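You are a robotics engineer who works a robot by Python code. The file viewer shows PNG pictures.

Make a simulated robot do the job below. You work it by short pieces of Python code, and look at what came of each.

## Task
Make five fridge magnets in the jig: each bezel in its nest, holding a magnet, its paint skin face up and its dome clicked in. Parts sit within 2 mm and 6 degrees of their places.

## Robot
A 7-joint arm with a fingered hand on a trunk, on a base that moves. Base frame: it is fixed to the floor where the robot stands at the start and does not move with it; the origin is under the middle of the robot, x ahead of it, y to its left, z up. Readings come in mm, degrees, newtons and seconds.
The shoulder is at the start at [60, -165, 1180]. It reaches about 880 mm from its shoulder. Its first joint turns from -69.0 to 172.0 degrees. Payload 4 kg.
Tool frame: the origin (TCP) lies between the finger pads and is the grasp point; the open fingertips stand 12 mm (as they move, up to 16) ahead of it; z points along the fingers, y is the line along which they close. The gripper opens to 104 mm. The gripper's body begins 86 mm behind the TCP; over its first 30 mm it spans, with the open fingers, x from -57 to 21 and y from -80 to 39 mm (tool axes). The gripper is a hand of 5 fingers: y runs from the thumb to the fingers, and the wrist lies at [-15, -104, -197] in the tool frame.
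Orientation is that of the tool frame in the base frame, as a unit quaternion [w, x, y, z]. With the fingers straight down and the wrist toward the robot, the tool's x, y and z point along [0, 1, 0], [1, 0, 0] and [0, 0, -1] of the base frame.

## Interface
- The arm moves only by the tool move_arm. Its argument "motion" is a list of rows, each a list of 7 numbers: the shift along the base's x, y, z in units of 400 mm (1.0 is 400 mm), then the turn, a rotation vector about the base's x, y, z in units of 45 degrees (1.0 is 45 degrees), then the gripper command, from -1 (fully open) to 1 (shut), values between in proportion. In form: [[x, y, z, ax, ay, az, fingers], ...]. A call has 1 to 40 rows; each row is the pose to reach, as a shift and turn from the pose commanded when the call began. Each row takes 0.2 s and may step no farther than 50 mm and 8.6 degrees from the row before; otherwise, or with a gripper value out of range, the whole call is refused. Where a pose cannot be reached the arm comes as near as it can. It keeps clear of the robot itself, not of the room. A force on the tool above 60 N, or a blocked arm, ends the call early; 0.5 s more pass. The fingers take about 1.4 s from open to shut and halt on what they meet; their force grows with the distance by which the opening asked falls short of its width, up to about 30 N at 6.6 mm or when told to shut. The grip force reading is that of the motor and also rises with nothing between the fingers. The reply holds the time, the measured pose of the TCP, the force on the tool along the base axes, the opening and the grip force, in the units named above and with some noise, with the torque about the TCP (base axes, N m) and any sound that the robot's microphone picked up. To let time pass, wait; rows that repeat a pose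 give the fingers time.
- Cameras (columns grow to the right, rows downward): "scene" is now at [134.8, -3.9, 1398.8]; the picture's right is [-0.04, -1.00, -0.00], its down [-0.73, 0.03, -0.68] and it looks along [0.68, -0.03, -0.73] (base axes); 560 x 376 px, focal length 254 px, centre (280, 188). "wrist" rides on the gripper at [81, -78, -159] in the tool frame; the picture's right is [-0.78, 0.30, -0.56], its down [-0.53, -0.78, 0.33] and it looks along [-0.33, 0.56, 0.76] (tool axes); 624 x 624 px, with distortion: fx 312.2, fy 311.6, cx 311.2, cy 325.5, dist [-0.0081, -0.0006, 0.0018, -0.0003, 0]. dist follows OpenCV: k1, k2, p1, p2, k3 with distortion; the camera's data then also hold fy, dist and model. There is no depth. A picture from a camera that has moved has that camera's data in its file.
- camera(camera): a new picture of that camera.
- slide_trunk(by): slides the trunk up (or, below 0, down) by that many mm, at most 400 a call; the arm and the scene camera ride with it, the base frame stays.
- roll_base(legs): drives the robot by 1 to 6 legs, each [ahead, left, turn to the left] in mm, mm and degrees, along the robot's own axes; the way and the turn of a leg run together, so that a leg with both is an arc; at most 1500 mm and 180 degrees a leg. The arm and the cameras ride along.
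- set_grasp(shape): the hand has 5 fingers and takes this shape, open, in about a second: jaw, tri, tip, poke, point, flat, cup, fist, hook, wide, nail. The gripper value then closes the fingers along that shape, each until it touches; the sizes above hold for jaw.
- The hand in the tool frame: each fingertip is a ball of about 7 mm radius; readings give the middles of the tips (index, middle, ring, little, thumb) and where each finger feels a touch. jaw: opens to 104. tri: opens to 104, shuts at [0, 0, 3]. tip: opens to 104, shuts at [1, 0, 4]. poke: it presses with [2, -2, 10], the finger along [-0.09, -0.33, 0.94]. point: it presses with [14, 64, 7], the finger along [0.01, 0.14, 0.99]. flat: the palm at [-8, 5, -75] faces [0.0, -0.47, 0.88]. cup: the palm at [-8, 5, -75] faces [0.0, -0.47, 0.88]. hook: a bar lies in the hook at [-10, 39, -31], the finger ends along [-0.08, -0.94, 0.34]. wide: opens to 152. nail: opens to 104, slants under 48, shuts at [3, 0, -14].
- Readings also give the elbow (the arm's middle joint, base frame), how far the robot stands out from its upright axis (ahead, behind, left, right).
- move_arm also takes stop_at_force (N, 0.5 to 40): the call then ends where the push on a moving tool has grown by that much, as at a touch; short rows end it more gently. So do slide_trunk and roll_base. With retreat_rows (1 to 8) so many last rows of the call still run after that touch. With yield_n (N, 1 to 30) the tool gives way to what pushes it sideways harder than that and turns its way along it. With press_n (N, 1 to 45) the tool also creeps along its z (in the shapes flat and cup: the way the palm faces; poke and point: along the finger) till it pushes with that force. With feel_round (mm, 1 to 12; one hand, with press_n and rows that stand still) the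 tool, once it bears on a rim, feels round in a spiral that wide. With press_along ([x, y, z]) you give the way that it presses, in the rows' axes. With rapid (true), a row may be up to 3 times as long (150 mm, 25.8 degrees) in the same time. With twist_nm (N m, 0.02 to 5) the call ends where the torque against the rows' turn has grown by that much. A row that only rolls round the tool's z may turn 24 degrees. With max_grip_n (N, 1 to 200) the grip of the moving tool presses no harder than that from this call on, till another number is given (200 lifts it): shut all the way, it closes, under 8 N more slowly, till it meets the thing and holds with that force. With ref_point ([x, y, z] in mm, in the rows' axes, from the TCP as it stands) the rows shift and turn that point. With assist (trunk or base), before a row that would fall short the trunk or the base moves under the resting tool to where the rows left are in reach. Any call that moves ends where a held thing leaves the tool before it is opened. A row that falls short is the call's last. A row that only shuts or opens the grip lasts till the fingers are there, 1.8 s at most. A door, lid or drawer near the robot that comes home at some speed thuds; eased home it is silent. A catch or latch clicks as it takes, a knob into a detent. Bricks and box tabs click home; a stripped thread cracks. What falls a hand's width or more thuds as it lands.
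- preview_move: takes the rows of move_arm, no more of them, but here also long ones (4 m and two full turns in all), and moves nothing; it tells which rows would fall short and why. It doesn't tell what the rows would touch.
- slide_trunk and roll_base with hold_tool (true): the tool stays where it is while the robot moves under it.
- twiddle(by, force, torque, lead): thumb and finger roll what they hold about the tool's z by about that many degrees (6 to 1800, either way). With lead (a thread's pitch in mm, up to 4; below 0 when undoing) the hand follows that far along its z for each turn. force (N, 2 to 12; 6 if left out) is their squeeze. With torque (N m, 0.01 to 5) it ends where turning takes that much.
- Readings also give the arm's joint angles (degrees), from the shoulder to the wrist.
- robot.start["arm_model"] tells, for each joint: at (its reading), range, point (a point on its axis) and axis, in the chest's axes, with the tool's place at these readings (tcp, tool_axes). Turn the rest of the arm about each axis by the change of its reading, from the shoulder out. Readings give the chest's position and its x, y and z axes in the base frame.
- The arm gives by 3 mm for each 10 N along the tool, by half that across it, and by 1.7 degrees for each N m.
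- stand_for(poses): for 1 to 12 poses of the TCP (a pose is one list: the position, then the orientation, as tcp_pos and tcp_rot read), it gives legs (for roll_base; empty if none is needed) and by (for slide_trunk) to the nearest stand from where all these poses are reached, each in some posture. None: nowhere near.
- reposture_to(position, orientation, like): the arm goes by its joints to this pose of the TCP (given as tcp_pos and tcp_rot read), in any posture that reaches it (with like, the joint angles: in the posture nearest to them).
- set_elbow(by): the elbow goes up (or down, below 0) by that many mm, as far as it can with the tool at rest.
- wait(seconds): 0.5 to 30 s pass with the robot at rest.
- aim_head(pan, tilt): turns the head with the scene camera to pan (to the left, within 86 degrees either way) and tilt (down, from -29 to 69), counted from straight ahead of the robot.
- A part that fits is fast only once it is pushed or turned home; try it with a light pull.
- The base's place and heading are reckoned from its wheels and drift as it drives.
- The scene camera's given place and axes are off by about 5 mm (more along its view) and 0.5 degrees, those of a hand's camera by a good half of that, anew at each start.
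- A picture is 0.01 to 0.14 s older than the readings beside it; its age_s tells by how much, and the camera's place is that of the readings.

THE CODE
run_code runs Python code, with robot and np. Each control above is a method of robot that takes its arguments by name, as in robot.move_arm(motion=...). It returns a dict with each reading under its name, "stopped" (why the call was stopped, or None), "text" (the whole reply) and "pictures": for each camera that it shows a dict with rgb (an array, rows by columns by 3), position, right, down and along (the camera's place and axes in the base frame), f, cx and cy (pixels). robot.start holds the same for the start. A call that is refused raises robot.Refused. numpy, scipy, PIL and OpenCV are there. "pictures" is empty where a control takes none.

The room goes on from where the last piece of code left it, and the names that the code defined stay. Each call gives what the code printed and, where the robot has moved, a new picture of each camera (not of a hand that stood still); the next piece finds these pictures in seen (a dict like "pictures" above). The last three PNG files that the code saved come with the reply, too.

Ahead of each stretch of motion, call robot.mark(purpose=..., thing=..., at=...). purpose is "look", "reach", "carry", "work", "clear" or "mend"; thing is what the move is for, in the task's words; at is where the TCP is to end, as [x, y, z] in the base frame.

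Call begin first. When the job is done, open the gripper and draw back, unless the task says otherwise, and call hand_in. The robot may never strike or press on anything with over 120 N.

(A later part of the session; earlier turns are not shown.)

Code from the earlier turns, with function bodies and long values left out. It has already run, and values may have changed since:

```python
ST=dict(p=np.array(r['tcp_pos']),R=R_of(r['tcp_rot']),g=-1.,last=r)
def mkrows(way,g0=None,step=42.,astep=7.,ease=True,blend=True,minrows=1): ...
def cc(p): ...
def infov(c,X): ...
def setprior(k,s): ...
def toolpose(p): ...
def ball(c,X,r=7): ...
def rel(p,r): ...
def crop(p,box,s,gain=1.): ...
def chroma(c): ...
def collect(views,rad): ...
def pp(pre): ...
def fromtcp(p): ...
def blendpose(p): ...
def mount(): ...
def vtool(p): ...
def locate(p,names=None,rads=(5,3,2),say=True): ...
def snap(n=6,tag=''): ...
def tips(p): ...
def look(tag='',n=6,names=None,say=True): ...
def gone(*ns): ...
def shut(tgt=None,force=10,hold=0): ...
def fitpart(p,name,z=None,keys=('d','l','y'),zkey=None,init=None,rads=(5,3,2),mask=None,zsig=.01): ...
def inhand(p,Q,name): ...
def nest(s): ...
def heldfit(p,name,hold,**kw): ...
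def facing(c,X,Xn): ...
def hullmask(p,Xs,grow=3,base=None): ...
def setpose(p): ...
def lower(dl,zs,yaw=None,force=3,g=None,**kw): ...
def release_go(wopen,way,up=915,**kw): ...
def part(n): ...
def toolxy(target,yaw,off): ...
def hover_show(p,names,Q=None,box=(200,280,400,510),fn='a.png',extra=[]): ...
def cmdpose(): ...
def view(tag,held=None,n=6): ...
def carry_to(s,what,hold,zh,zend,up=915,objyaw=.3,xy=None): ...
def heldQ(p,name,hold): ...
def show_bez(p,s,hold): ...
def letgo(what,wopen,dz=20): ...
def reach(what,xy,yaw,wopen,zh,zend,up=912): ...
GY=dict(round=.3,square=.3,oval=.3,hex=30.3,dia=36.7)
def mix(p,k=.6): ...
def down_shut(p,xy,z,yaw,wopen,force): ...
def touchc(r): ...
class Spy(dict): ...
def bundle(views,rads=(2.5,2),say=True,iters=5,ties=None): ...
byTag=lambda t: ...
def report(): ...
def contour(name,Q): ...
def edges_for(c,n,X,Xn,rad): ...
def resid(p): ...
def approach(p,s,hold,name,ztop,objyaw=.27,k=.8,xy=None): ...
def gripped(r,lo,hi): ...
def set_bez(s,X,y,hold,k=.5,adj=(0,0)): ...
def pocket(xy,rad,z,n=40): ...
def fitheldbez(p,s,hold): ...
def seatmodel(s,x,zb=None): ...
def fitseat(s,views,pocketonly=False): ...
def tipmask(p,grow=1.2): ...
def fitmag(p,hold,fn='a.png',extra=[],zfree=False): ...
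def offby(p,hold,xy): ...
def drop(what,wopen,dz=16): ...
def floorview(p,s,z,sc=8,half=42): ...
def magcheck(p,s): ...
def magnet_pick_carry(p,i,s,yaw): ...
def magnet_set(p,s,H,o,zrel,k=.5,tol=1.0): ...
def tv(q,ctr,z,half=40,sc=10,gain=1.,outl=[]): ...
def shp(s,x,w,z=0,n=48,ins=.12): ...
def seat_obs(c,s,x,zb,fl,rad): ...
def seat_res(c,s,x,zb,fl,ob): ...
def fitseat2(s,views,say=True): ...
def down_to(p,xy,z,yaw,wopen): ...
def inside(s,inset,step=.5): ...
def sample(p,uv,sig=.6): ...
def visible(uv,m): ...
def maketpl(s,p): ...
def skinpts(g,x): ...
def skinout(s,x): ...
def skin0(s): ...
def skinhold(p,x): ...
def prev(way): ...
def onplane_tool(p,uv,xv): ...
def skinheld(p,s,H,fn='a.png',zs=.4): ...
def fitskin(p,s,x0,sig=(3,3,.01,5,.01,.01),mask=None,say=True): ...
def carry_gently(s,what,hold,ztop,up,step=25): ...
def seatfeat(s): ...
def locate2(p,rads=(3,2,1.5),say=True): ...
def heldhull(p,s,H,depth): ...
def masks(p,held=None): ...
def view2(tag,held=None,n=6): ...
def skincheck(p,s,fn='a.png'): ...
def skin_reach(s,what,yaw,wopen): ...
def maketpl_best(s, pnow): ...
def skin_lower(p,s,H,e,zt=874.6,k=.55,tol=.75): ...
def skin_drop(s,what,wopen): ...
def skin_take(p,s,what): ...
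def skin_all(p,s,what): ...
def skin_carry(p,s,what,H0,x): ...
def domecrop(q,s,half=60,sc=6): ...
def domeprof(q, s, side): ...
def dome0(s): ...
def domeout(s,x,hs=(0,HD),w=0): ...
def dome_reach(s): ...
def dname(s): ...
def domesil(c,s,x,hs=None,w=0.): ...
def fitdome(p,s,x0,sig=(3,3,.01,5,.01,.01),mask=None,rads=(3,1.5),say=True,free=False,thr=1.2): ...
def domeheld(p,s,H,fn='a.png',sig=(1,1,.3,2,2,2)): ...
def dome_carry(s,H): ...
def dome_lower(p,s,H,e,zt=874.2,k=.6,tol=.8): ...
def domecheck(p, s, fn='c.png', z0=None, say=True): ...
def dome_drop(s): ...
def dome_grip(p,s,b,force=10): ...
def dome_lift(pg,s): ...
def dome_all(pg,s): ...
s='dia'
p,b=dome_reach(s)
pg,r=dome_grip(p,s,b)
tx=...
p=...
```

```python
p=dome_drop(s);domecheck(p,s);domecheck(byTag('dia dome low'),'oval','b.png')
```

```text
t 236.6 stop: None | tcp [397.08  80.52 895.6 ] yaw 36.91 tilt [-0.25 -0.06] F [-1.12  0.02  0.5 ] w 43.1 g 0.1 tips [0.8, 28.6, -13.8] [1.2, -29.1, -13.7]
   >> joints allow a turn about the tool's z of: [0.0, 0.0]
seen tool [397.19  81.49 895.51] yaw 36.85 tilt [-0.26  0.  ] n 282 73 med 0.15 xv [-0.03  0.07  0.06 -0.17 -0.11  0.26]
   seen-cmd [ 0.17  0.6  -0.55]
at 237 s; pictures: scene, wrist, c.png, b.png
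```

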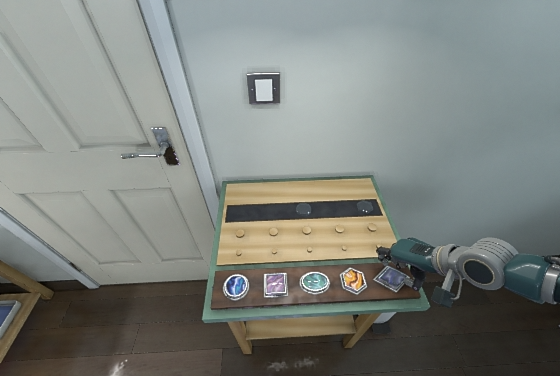

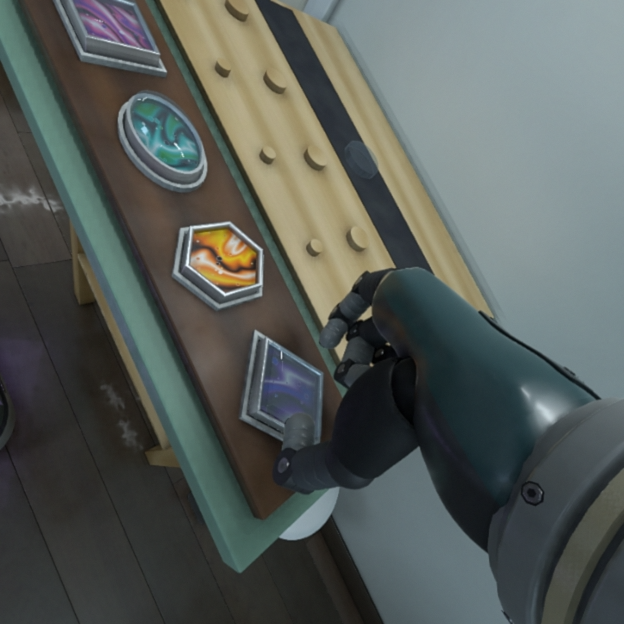

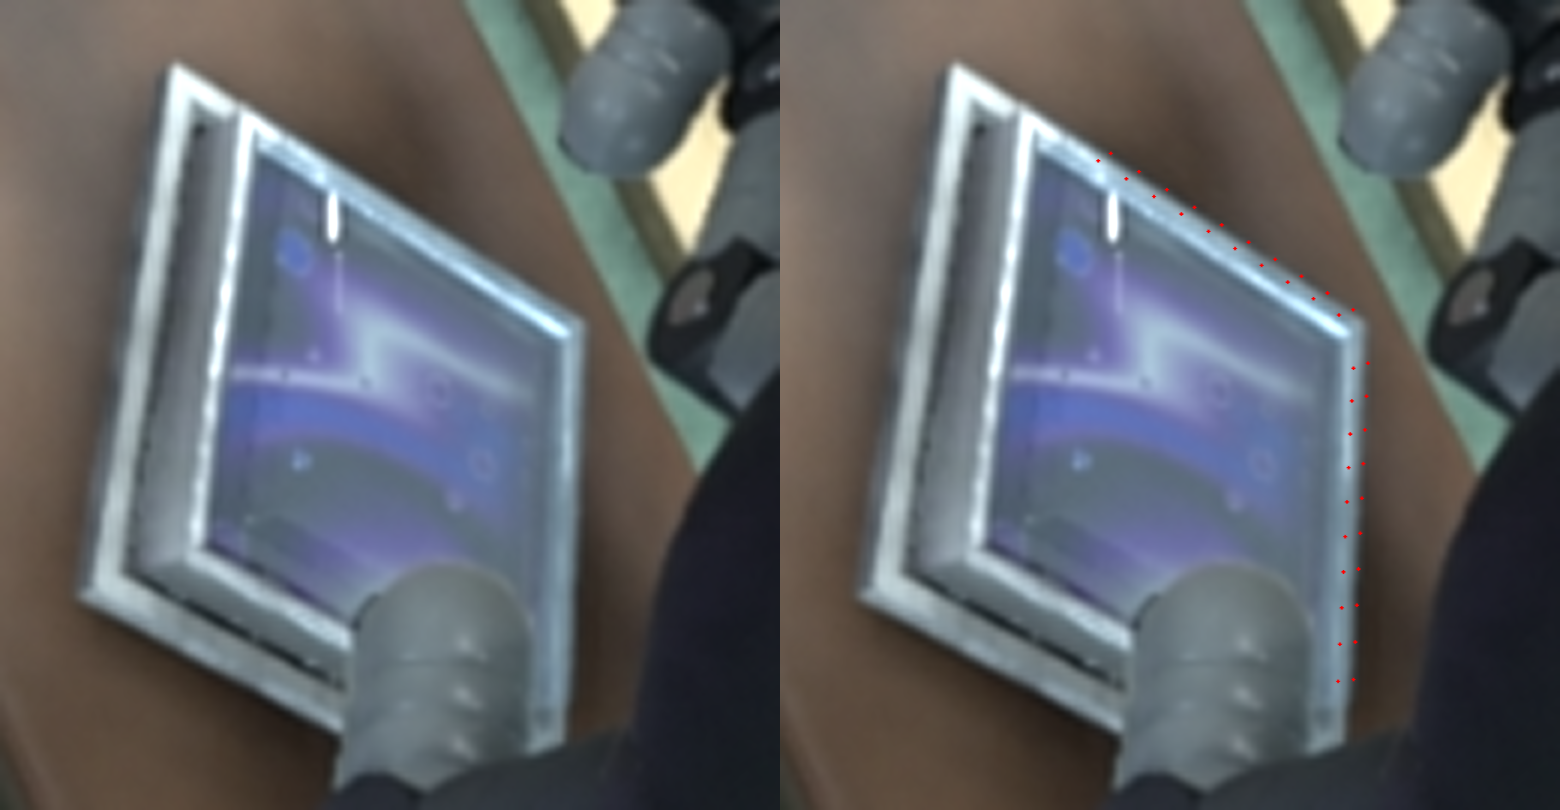

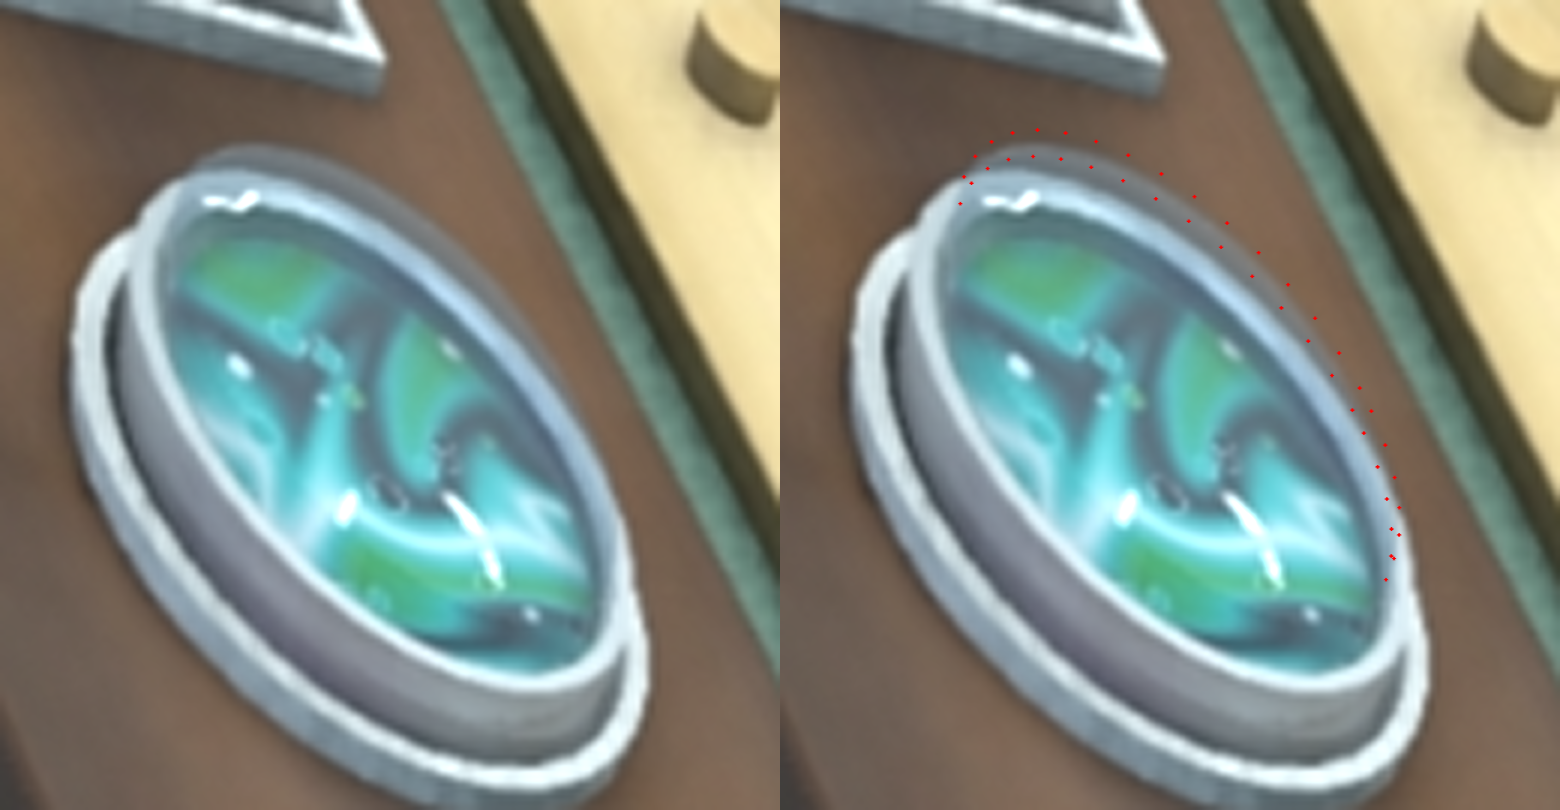

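```python
s='hex';ZD=3.6;p,b=dome_reach(s);pg,r=dome_grip(p,s,b);print(r is not None)
```

```text
t 239.4 stop: None | tcp [641.08  79.83 872.  ] yaw 30.65 tilt [ 0.3  -0.21] F [0.14 0.18 0.2 ] w 46.2 g 0.1 tips [1.1, 29.8, -13.6] [0.7, -31.0, -13.9]
   >> joints allow a turn about the tool's z of: [0.0, -50.0]
seen tool [641.49  80.57 871.82] yaw 30.66 tilt [ 0.3  -0.27] n 181 0 med 0.22 xv [ 0.04 -0.01 -0.04 -0.03 -0.01  0.04]
   seen-cmd [ 1.47 -0.82 -0.23]
[639.68  81.24]
dome hex [639.02  81.83 860.25   0.69   0.    -0.  ] n 66 near 50 med 0.09
t 240.3 stop: None | tcp [638.39  79.88 855.9 ] yaw 30.24 tilt [-0.29  0.21] F [0.59 0.17 0.  ] w 46.2 g 0.1 tips [1.1, 29.8, -13.6] [0.7, -31.0, -13.9]
   >> joints allow a turn about the tool's z of: [0.0, -40.0]
seen tool [639.38  81.8  856.38] yaw 30.17 tilt [-0.21  0.35] n 165 0 med 0.19 xv [ 0.11  0.01  0.1  -0.03 -0.66 -0.43]
   seen-cmd [ 0.65 -0.07 -0.36]
dome hex [638.94  81.66 860.25   0.59   0.     0.  ] n 45 near 45 med 0.12
dome in tool [ 0.13 -0.46 -3.86]
t 241.4 stop: None | tcp [638.12  79.76 855.7 ] yaw 30.24 tilt [-0.29  0.21] F [-0.89  0.24  0.1 ] w 40.5 g 9.9 tips [1.8, 27.6, -14.0] [1.6, -28.1, -15.2]
   >> mean force: [0.09, 0.17, 0.24]
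   >> touch: [[-0.1, 22.4, -11.2], -, -, -, [0.1, -23.3, -9.7]]
   >> joints allow a turn about the tool's z of: [0.0, -40.0]
seen tool [639.02  81.74 856.09] yaw 30.26 tilt [-0.14  0.22] n 155 0 med 0.18 xv [ 0.12  0.06  0.01 -0.38 -0.62 -0.39]
   seen-cmd [ 0.17  0.76 -0.31]
dome hex [638.78  81.57 860.25   0.8    0.     0.  ] n 44 near 44 med 0.10
hold (array([-0.01, -0.3 , -4.17]), np.float64(-29.456132420401904))
True
at 241 s; pictures: scene, wrist, a.png
```

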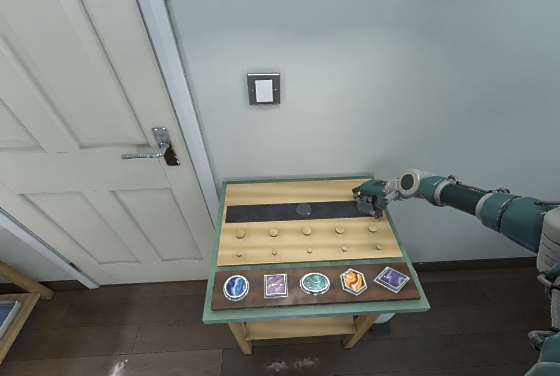

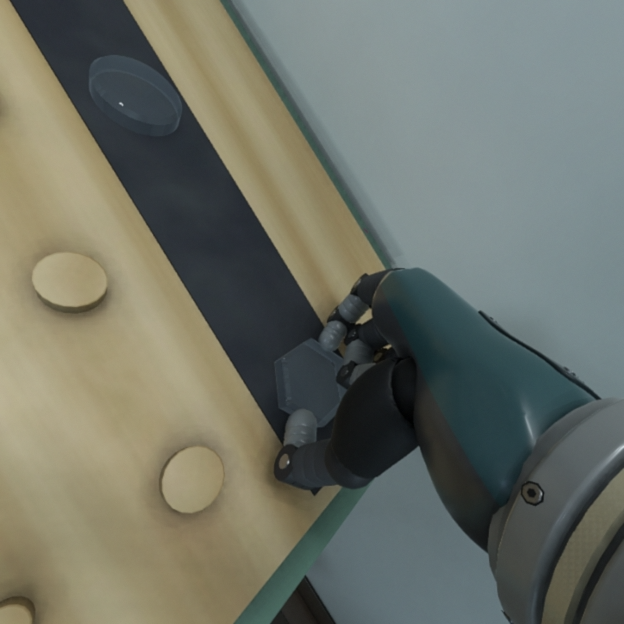

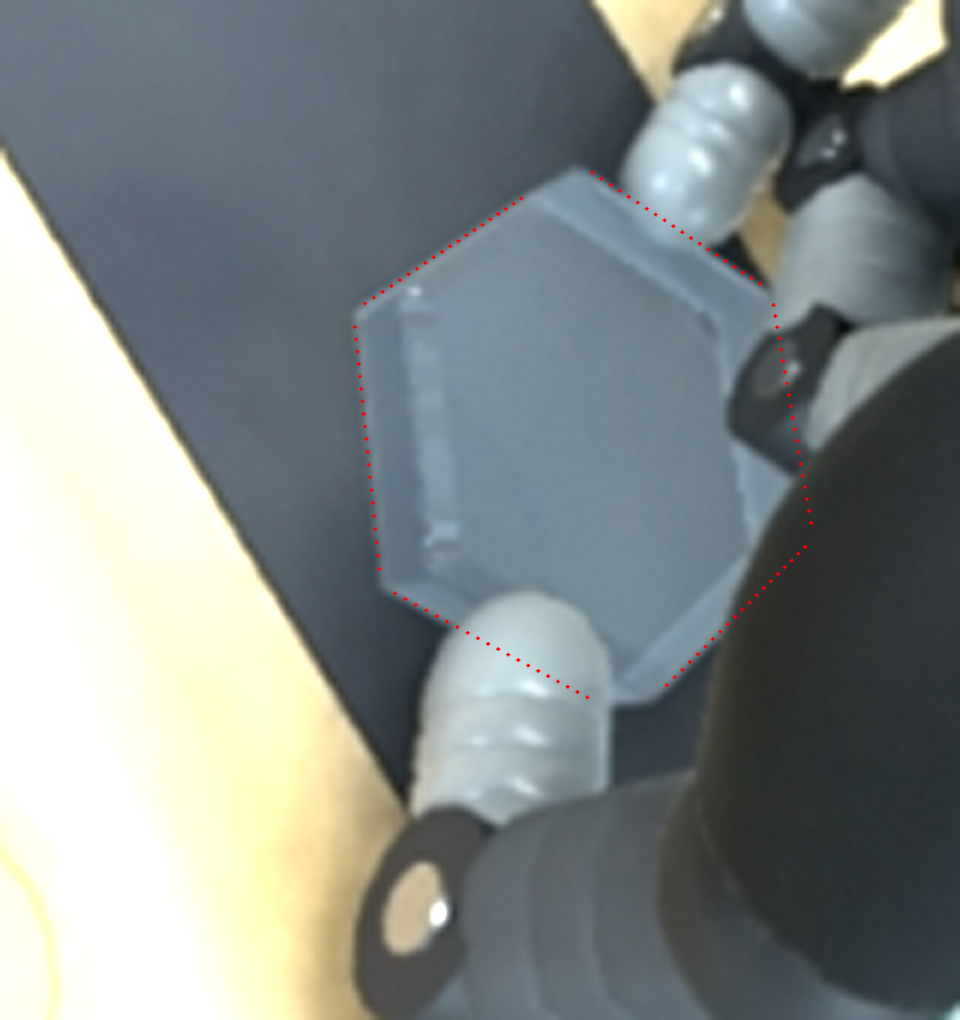

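```python
ST['p']=cmdpose()
tx=robot.preview_move(motion=mkrows([((639,82,887),30.3,None),((400,178,887),30.7,None),((396.2,180.2,874),30.7,None)]))['text'];print(tx[:100])
if tx.startswith('every row'): p,H,e=dome_all(pg,s)
```

```text
every row is in reach
fingertips at the last pose, as now bent (base frame): [[462.0, -2.0, 888.0], 
bias [-0.17  0.06  0.    0.31  0.    0.  ] hold (array([-0.12, -0.21, -4.17]), np.float64(-29.701344088697432))
t 242.8 stop: None | tcp [637.52  82.68 886.2 ] yaw 30.24 tilt [-0.29  0.21] F [-0.48  0.32  0.2 ] w 40.3 g 9.7 tips [1.8, 27.6, -14.0] [1.1, -27.6, -14.1]
   >> touch: [[-0.2, 22.2, -11.3], -, -, -, [0.6, -22.9, -9.5]]
   >> joints allow a turn about the tool's z of: [0.0, -50.0]
seen tool [637.32  81.48 885.84] yaw 30.17 tilt [-0.17  0.13] n 169 0 med 0.17 xv [ 0.01  0.1   0.06 -0.1   0.38 -0.11]
   seen-cmd [-1.19  0.44 -0.6 ]
dome hex [636.82  81.23 890.05   0.15  -0.16   1.  ] n 44 near 44 med 0.08
   moved in hand [-0.4  -0.03  0.04 -0.32 -0.16  1.  ] | off (by hold) [241.04 -98.88  -0.51] bottom z 890.01
t 246.3 stop: None | tcp [398.   180.83 879.1 ] yaw 30.57 tilt [-0.11  0.03] F [ 0.48 -0.55  0.8 ] w 40.3 g 9.4 tips [1.8, 27.6, -14.0] [2.0, -27.1, -14.2]
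   >> touch: [[-0.5, 22.4, -9.6], -, -, -, [-0.3, -22.9, -9.9]]
   >> joints allow a turn about the tool's z of: [130.0, -10.0]
seen tool [397.64 181.19 879.26] yaw 30.60 tilt [-0.13  0.11] n 380 60 med 0.12 xv [ 0.08 -0.04  0.06 -0.08  0.32 -0.33]
   seen-cmd [ 1.63  0.83 -0.06]
dome hex [397.17 180.99 883.39   1.24  -0.22  -0.11] n 36 near 22 med 0.04
   moved in hand [-0.37  0.01 -0.02  0.34 -0.22 -0.11] | off (by hold) [ 1.37  0.84 -0.08] bottom z 883.40
t 247.3 stop: None | tcp [394.92 179.38 873.9 ] yaw 30.57 tilt [-0.11  0.03] F [0.56 0.93 0.  ] w 40.3 g 9.8 tips [1.8, 27.6, -14.0] [1.9, -28.1, -15.2]
   >> touch: [[0.0, 22.0, -10.5], -, -, -, [-0.1, -22.6, -10.2]]
   >> joints allow a turn about the tool's z of: [130.0, -10.0]
seen tool [395.72 180.48 873.75] yaw 30.59 tilt [-0.09  0.16] n 405 39 med 0.13 xv [ 0.09 -0.03  0.05  0.41 -0.1   0.08]
   seen-cmd [ 0.1   0.42 -0.56]
dome hex [395.96 179.91 877.96   0.29   3.34   0.11] n 31 near 31 med 0.07
   moved in hand [ 0.36 -0.36  0.06 -0.61  3.34  0.11] | off (by hold) [-0.57  0.12 -0.09] bottom z 877.90
at 247 s; pictures: scene, wrist, b.png, a.png
```

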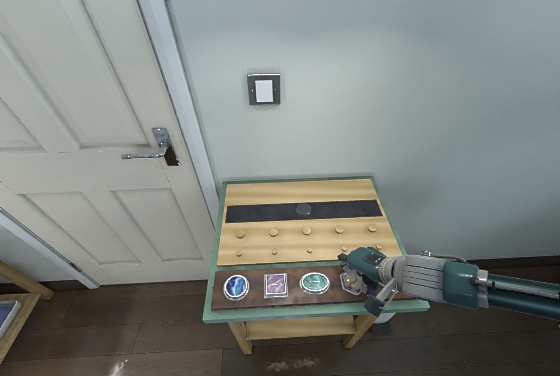

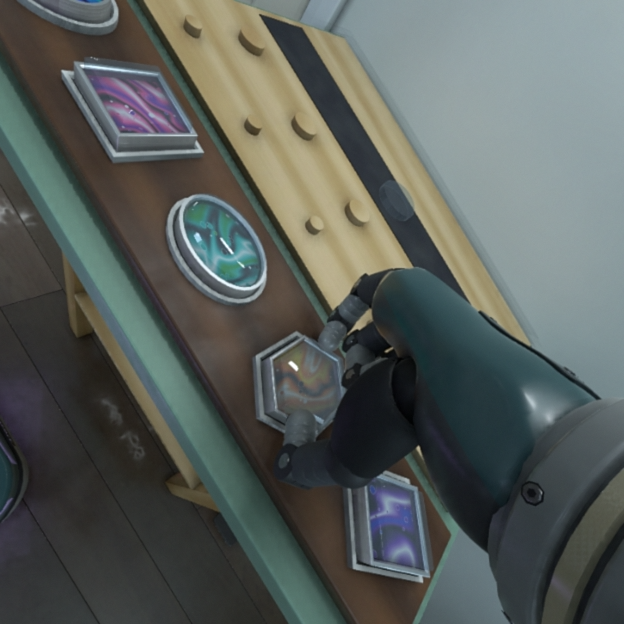

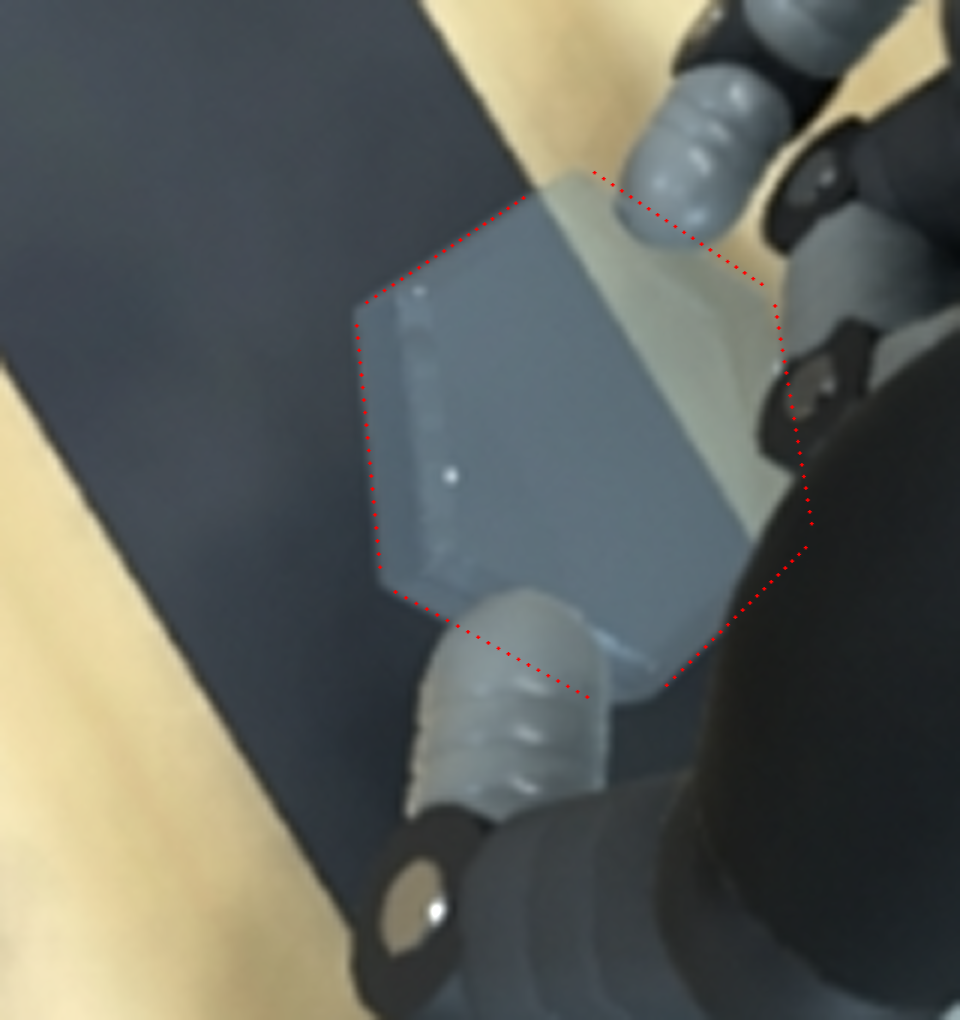

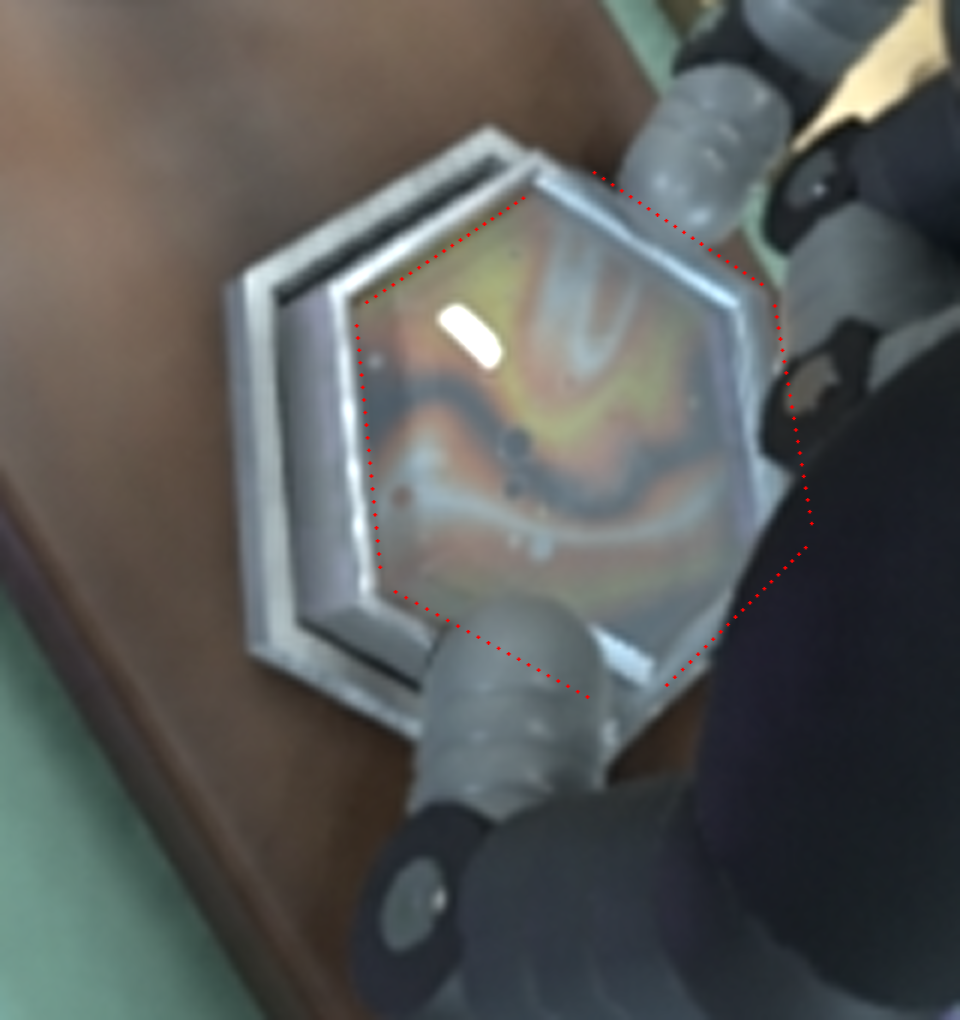

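```python
p=dome_drop(s);domecheck(p,s);domecheck(byTag('hex dome low'),'square','b.png')
```

```text
t 249.0 stop: None | tcp [394.67 180.37 895.3 ] yaw 30.65 tilt [0.03 0.11] F [ 0.   0.  -0.5] w 45.8 g 0.1 tips [1.2, 30.3, -12.9] [0.9, -31.3, -14.2]
   >> joints allow a turn about the tool's z of: [130.0, -10.0]
seen tool [395.41 180.33 896.63] yaw 30.60 tilt [-0.06  0.07] n 451 76 med 0.13 xv [-0.01  0.03  0.06  1.2  -0.89 -0.96]
   seen-cmd [-0.22 -0.16  0.17]
at 249 s; pictures: scene, wrist, c.png, b.png
```

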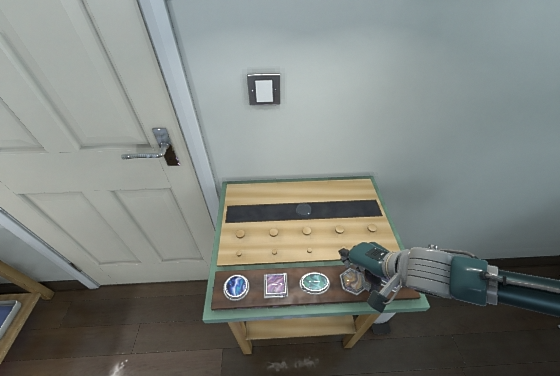

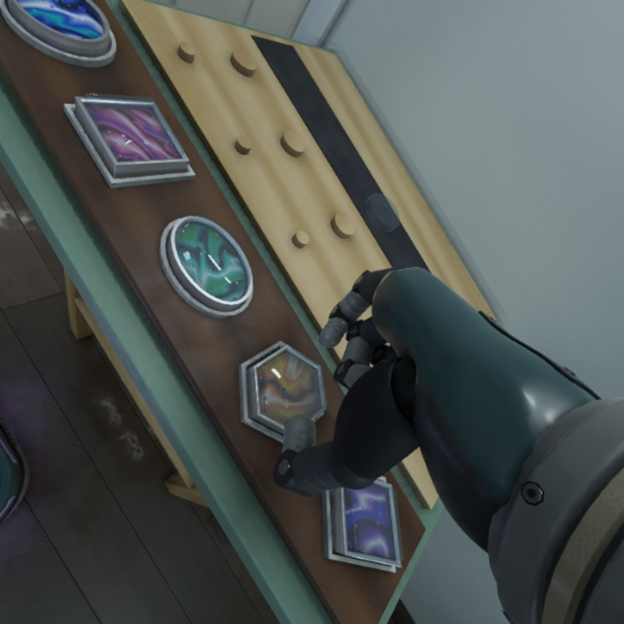

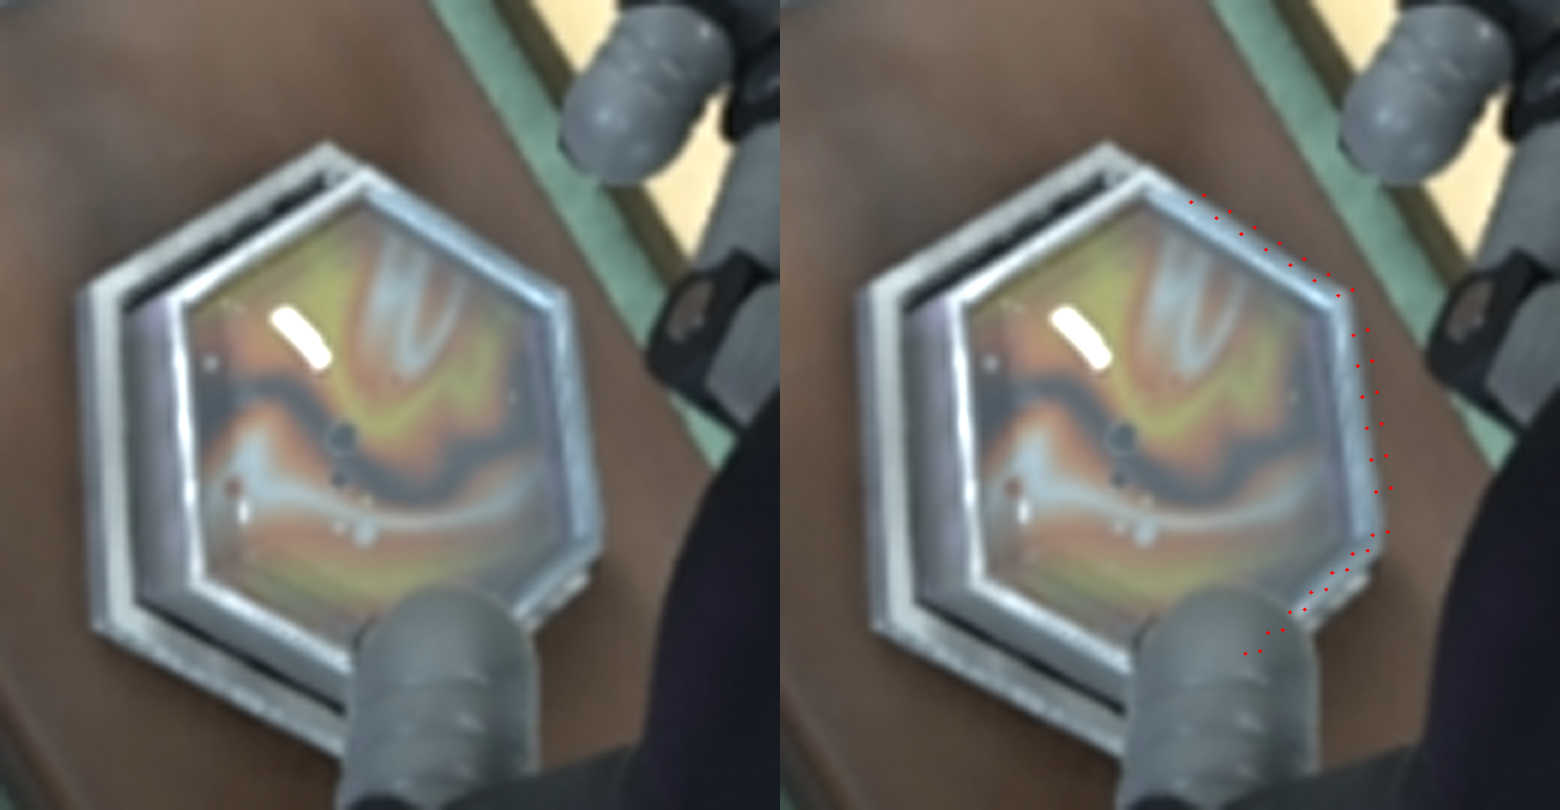

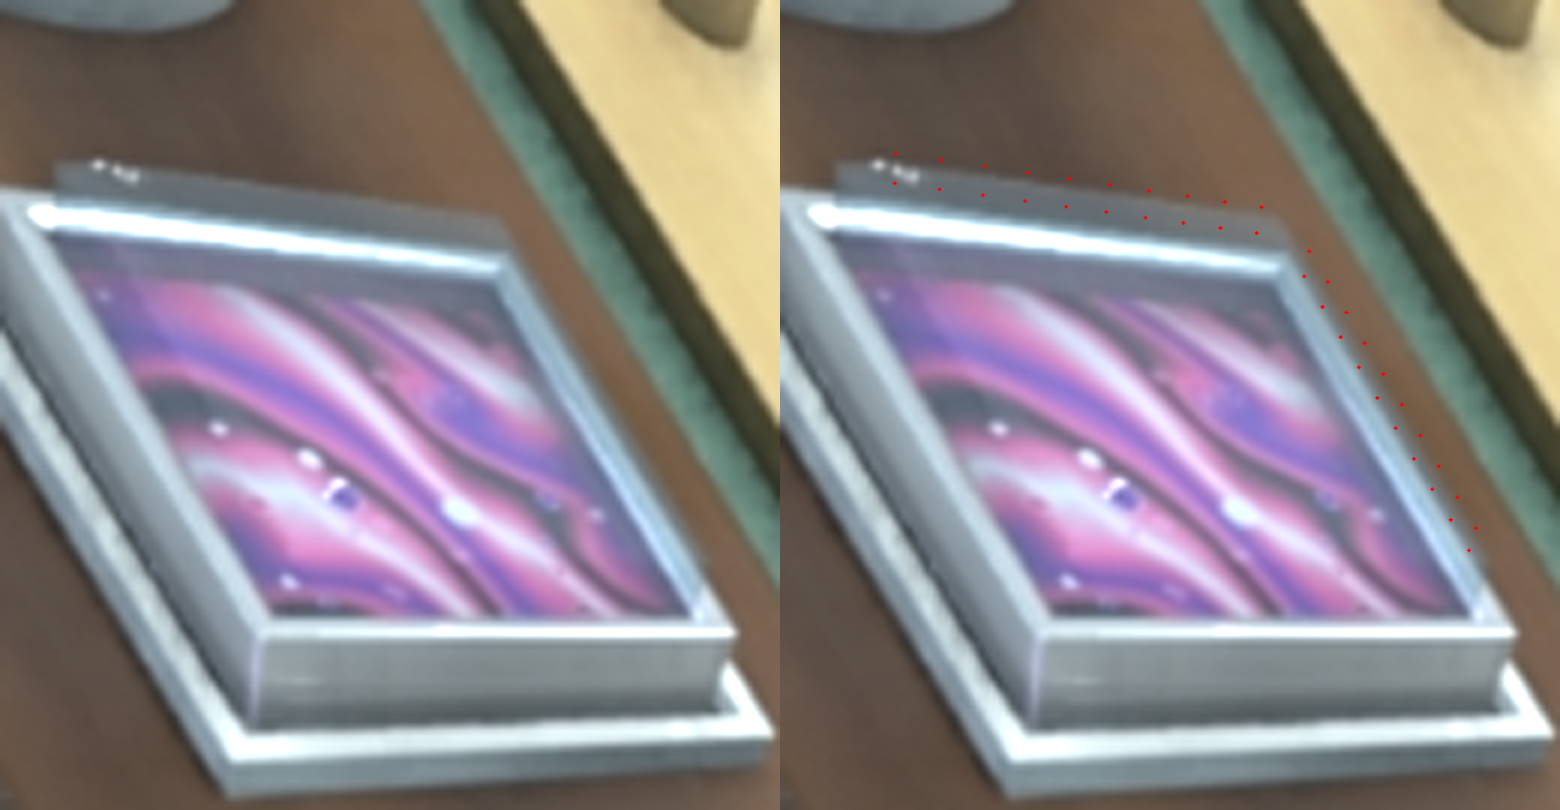

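```python
s='round';GY['round']=20.
ST['p']=cmdpose();print(prev([((638,281.6,872),20),((638,281.6,857),20),((638,281.6,888),20),((395,480,888),20),((395,480,874),20),((395,380,895),20),((396,280,895),20),((396,180,895),20),((396,80,895),20)])[:200])
p,b=dome_reach(s);pg,r=dome_grip(p,s,b);print(r is not None)
```

```text
every row is in reach
fingertips at the last pose, as now bent (base frame): [[422.0, -99.0, 908.0], [387.0, -105.0, 942.0], [383.0, -121.0, 952.0], [380.0, -133.0, 957.0], [361.0, -93.0, 909.0]]
t 251.2 stop: None | tcp [639.31 281.52 872.3 ] yaw 20.19 tilt [0.15 0.06] F [ 0.22 -0.    0.1 ] w 48.4 g 0.0 tips [1.2, 31.1, -13.4] [0.3, -32.5, -14.3]
   >> joints allow a turn about the tool's z of: [130.0, -10.0]
seen tool [638.46 281.87 871.57] yaw 20.18 tilt [ 0.06 -0.03] n 176 0 med 0.16 xv [-0.06  0.03 -0.02 -0.52  0.28 -0.98]
   seen-cmd [-0.41  0.48 -0.08]
[638.67 281.15]
dome round [637.81 281.42 860.25   0.24   0.     0.  ] n 56 near 39 med 0.10
t 252.1 stop: None | tcp [638.45 281.   857.4 ] yaw 20.36 tilt [ 0.21 -0.09] F [0.76 0.03 0.6 ] w 48.4 g 0.0 tips [1.2, 31.1, -13.4] [0.3, -32.5, -14.3]
   >> joints allow a turn about the tool's z of: [130.0, -10.0]
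seen tool [639.   280.69 856.24] yaw 20.24 tilt [ 0.1  -0.04] n 164 0 med 0.08 xv [-0.05  0.    0.06 -0.42 -0.59  0.32]
   seen-cmd [ 0.09 -0.16 -0.51]
dome round [638.34 281.59 860.25   0.29   0.    -0.  ] n 42 near 36 med 0.09
dome in tool [ 1.07 -0.3  -4.01]
t 253.2 stop: None | tcp [638.49 280.91 857.6 ] yaw 20.19 tilt [ 0.21 -0.09] F [-0.26  0.54  1.1 ] w 42.7 g 9.7 tips [1.6, 28.5, -14.1] [0.9, -28.3, -14.6]
   >> mean force: [-0.14, 0.27, -0.15]
   >> touch: [[1.2, 24.4, -12.4], -, -, -, [0.7, -23.3, -11.1]]
   >> joints allow a turn about the tool's z of: [130.0, -10.0]
seen tool [638.91 280.17 856.68] yaw 20.24 tilt [ 0.04 -0.02] n 147 0 med 0.12 xv [-0.03 -0.08 -0.01  0.15 -0.18  0.05]
   seen-cmd [ 0.14 -0.16 -0.57]
dome round [639.49 281.52 860.25   0.43   0.    -0.  ] n 43 near 37 med 0.10
hold (array([ 1.07,  1.02, -3.57]), np.float64(-19.806490186207036))
True
at 253 s; pictures: scene, wrist, a.png
```

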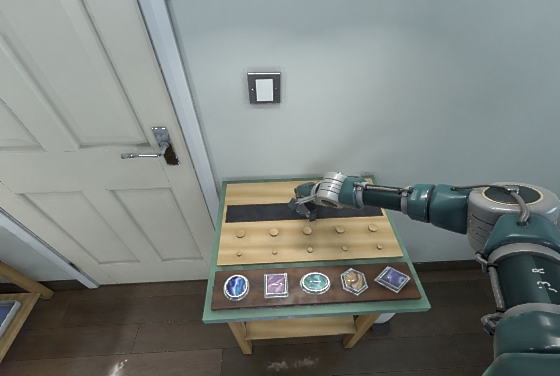

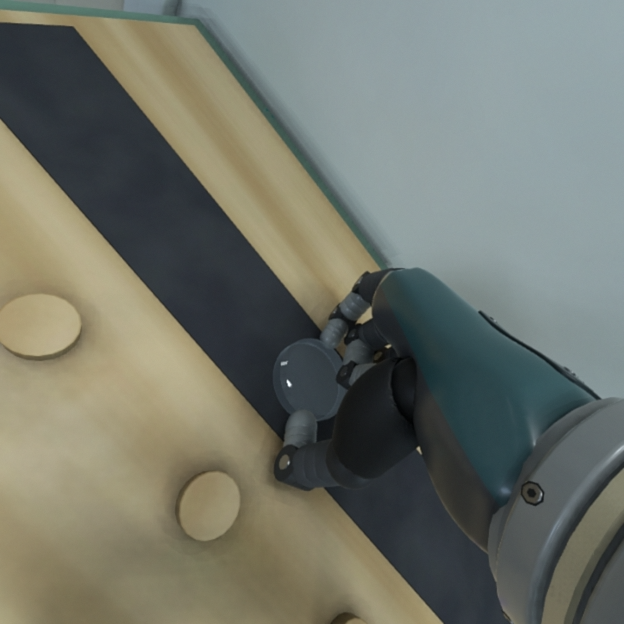

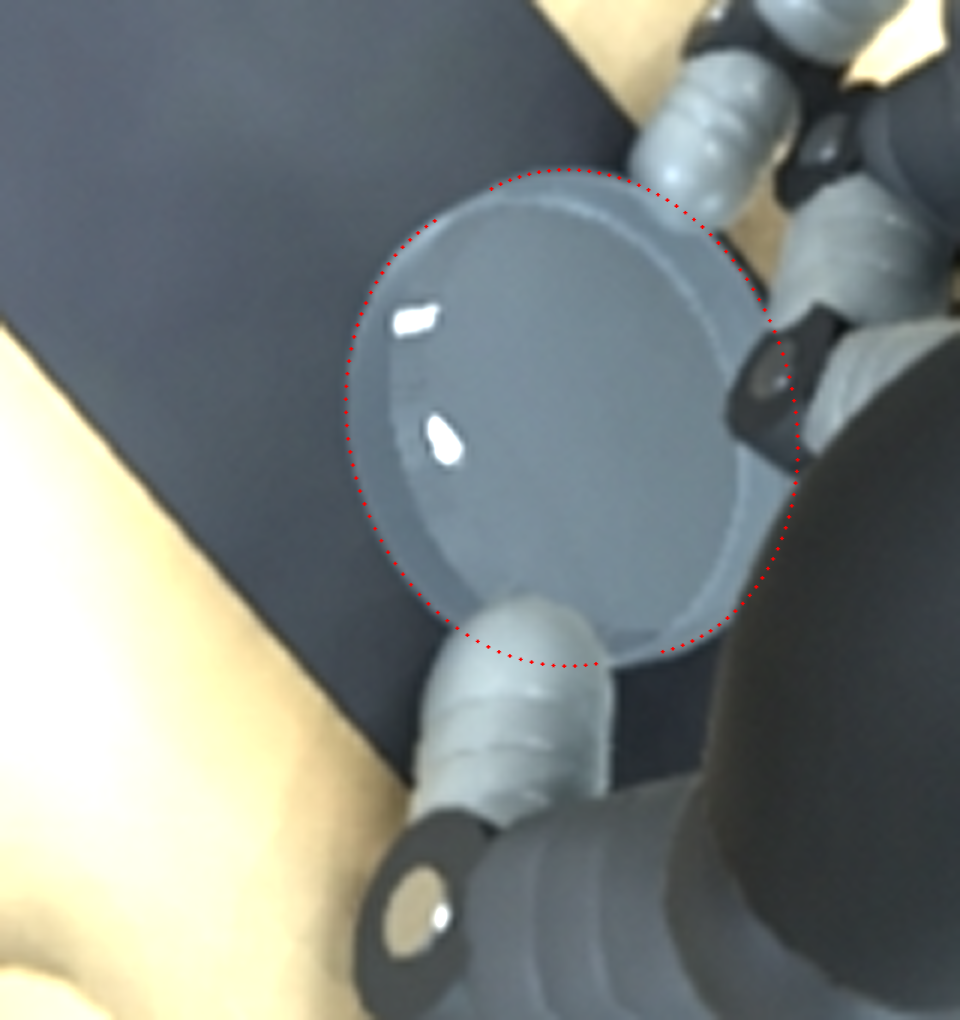

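```python
p,H,e=dome_all(pg,s)
```

```text
bias [ 0.15 -0.02  0.    0.01  0.   -0.  ] hold (array([ 1.13,  0.91, -3.57]), np.float64(-19.812529271724976))
t 254.6 stop: None | tcp [639.79 280.75 888.4 ] yaw 20.19 tilt [ 0.21 -0.09] F [ 0.77  0.25 -0.5 ] w 42.9 g 9.9 tips [1.6, 28.5, -14.1] [1.7, -29.2, -15.8]
   >> touch: [[1.2, 24.7, -11.8], -, -, -, [0.3, -23.0, -11.9]]
   >> joints allow a turn about the tool's z of: [130.0, -10.0]
seen tool [638.79 280.64 888.22] yaw 20.18 tilt [ 0.11 -0.09] n 179 0 med 0.14 xv [-0.05  0.03 -0.02 -0.09  0.87 -0.76]
   seen-cmd [-0.52 -0.04  1.81]
dome round [639.04 282.27 892.06   0.35   1.75   0.54] n 38 near 38 med 0.06
   moved in hand [-0.12  0.35  0.02  0.    1.75  0.54] | off (by hold) [ 244.23 -198.03    0.12] bottom z 892.04
t 257.7 stop: None | tcp [393.53 477.15 880.8 ] yaw 20.19 tilt [-0.21  0.09] F [-0.44  0.46 -0.4 ] w 42.8 g 9.8 tips [1.6, 28.5, -14.1] [0.6, -29.2, -15.2]
   >> touch: [[1.3, 25.9, -12.0], -, -, -, [0.0, -23.2, -11.9]]
   >> joints allow a turn about the tool's z of: [90.0, -70.0]
seen tool [393.71 477.69 881.3 ] yaw 20.15 tilt [-0.27 -0.05] n 229 42 med 0.12 xv [-0.04  0.06 -0.01  0.03 -0.61 -0.34]
   seen-cmd [-0.75 -0.82  1.03]
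dome round [393.95 478.86 884.8    0.32  -0.83   1.46] n 41 near 37 med 0.08
   moved in hand [-0.2  -0.24 -0.04 -0.02 -0.83  1.46] | off (by hold) [-0.78 -0.84  0.09] bottom z 884.84
t 258.7 stop: None | tcp [393.91 477.99 873.7 ] yaw 20.19 tilt [-0.26 -0.02] F [ 0.22 -0.23  0.7 ] w 42.8 g 10.3 tips [1.6, 28.5, -14.1] [0.6, -29.2, -15.2]
   >> touch: [[1.5, 25.0, -12.1], -, -, -, [0.4, -22.5, -11.4]]
   >> joints allow a turn about the tool's z of: [90.0, -70.0]
seen tool [394.19 479.05 873.52] yaw 20.20 tilt [-0.38 -0.01] n 231 23 med 0.09 xv [-0.03 -0.1  -0.07  0.8  -0.12 -0.24]
   seen-cmd [-0.66 -0.01  0.36]
dome round [394.63 480.35 877.16   0.44   2.88   0.72] n 40 near 37 med 0.20
   moved in hand [ 0.01 -0.09  0.09  0.06  2.88  0.72] | off (by hold) [-0.3   0.5   0.15] bottom z 877.07
at 259 s; pictures: scene, wrist, b.png, a.png
```

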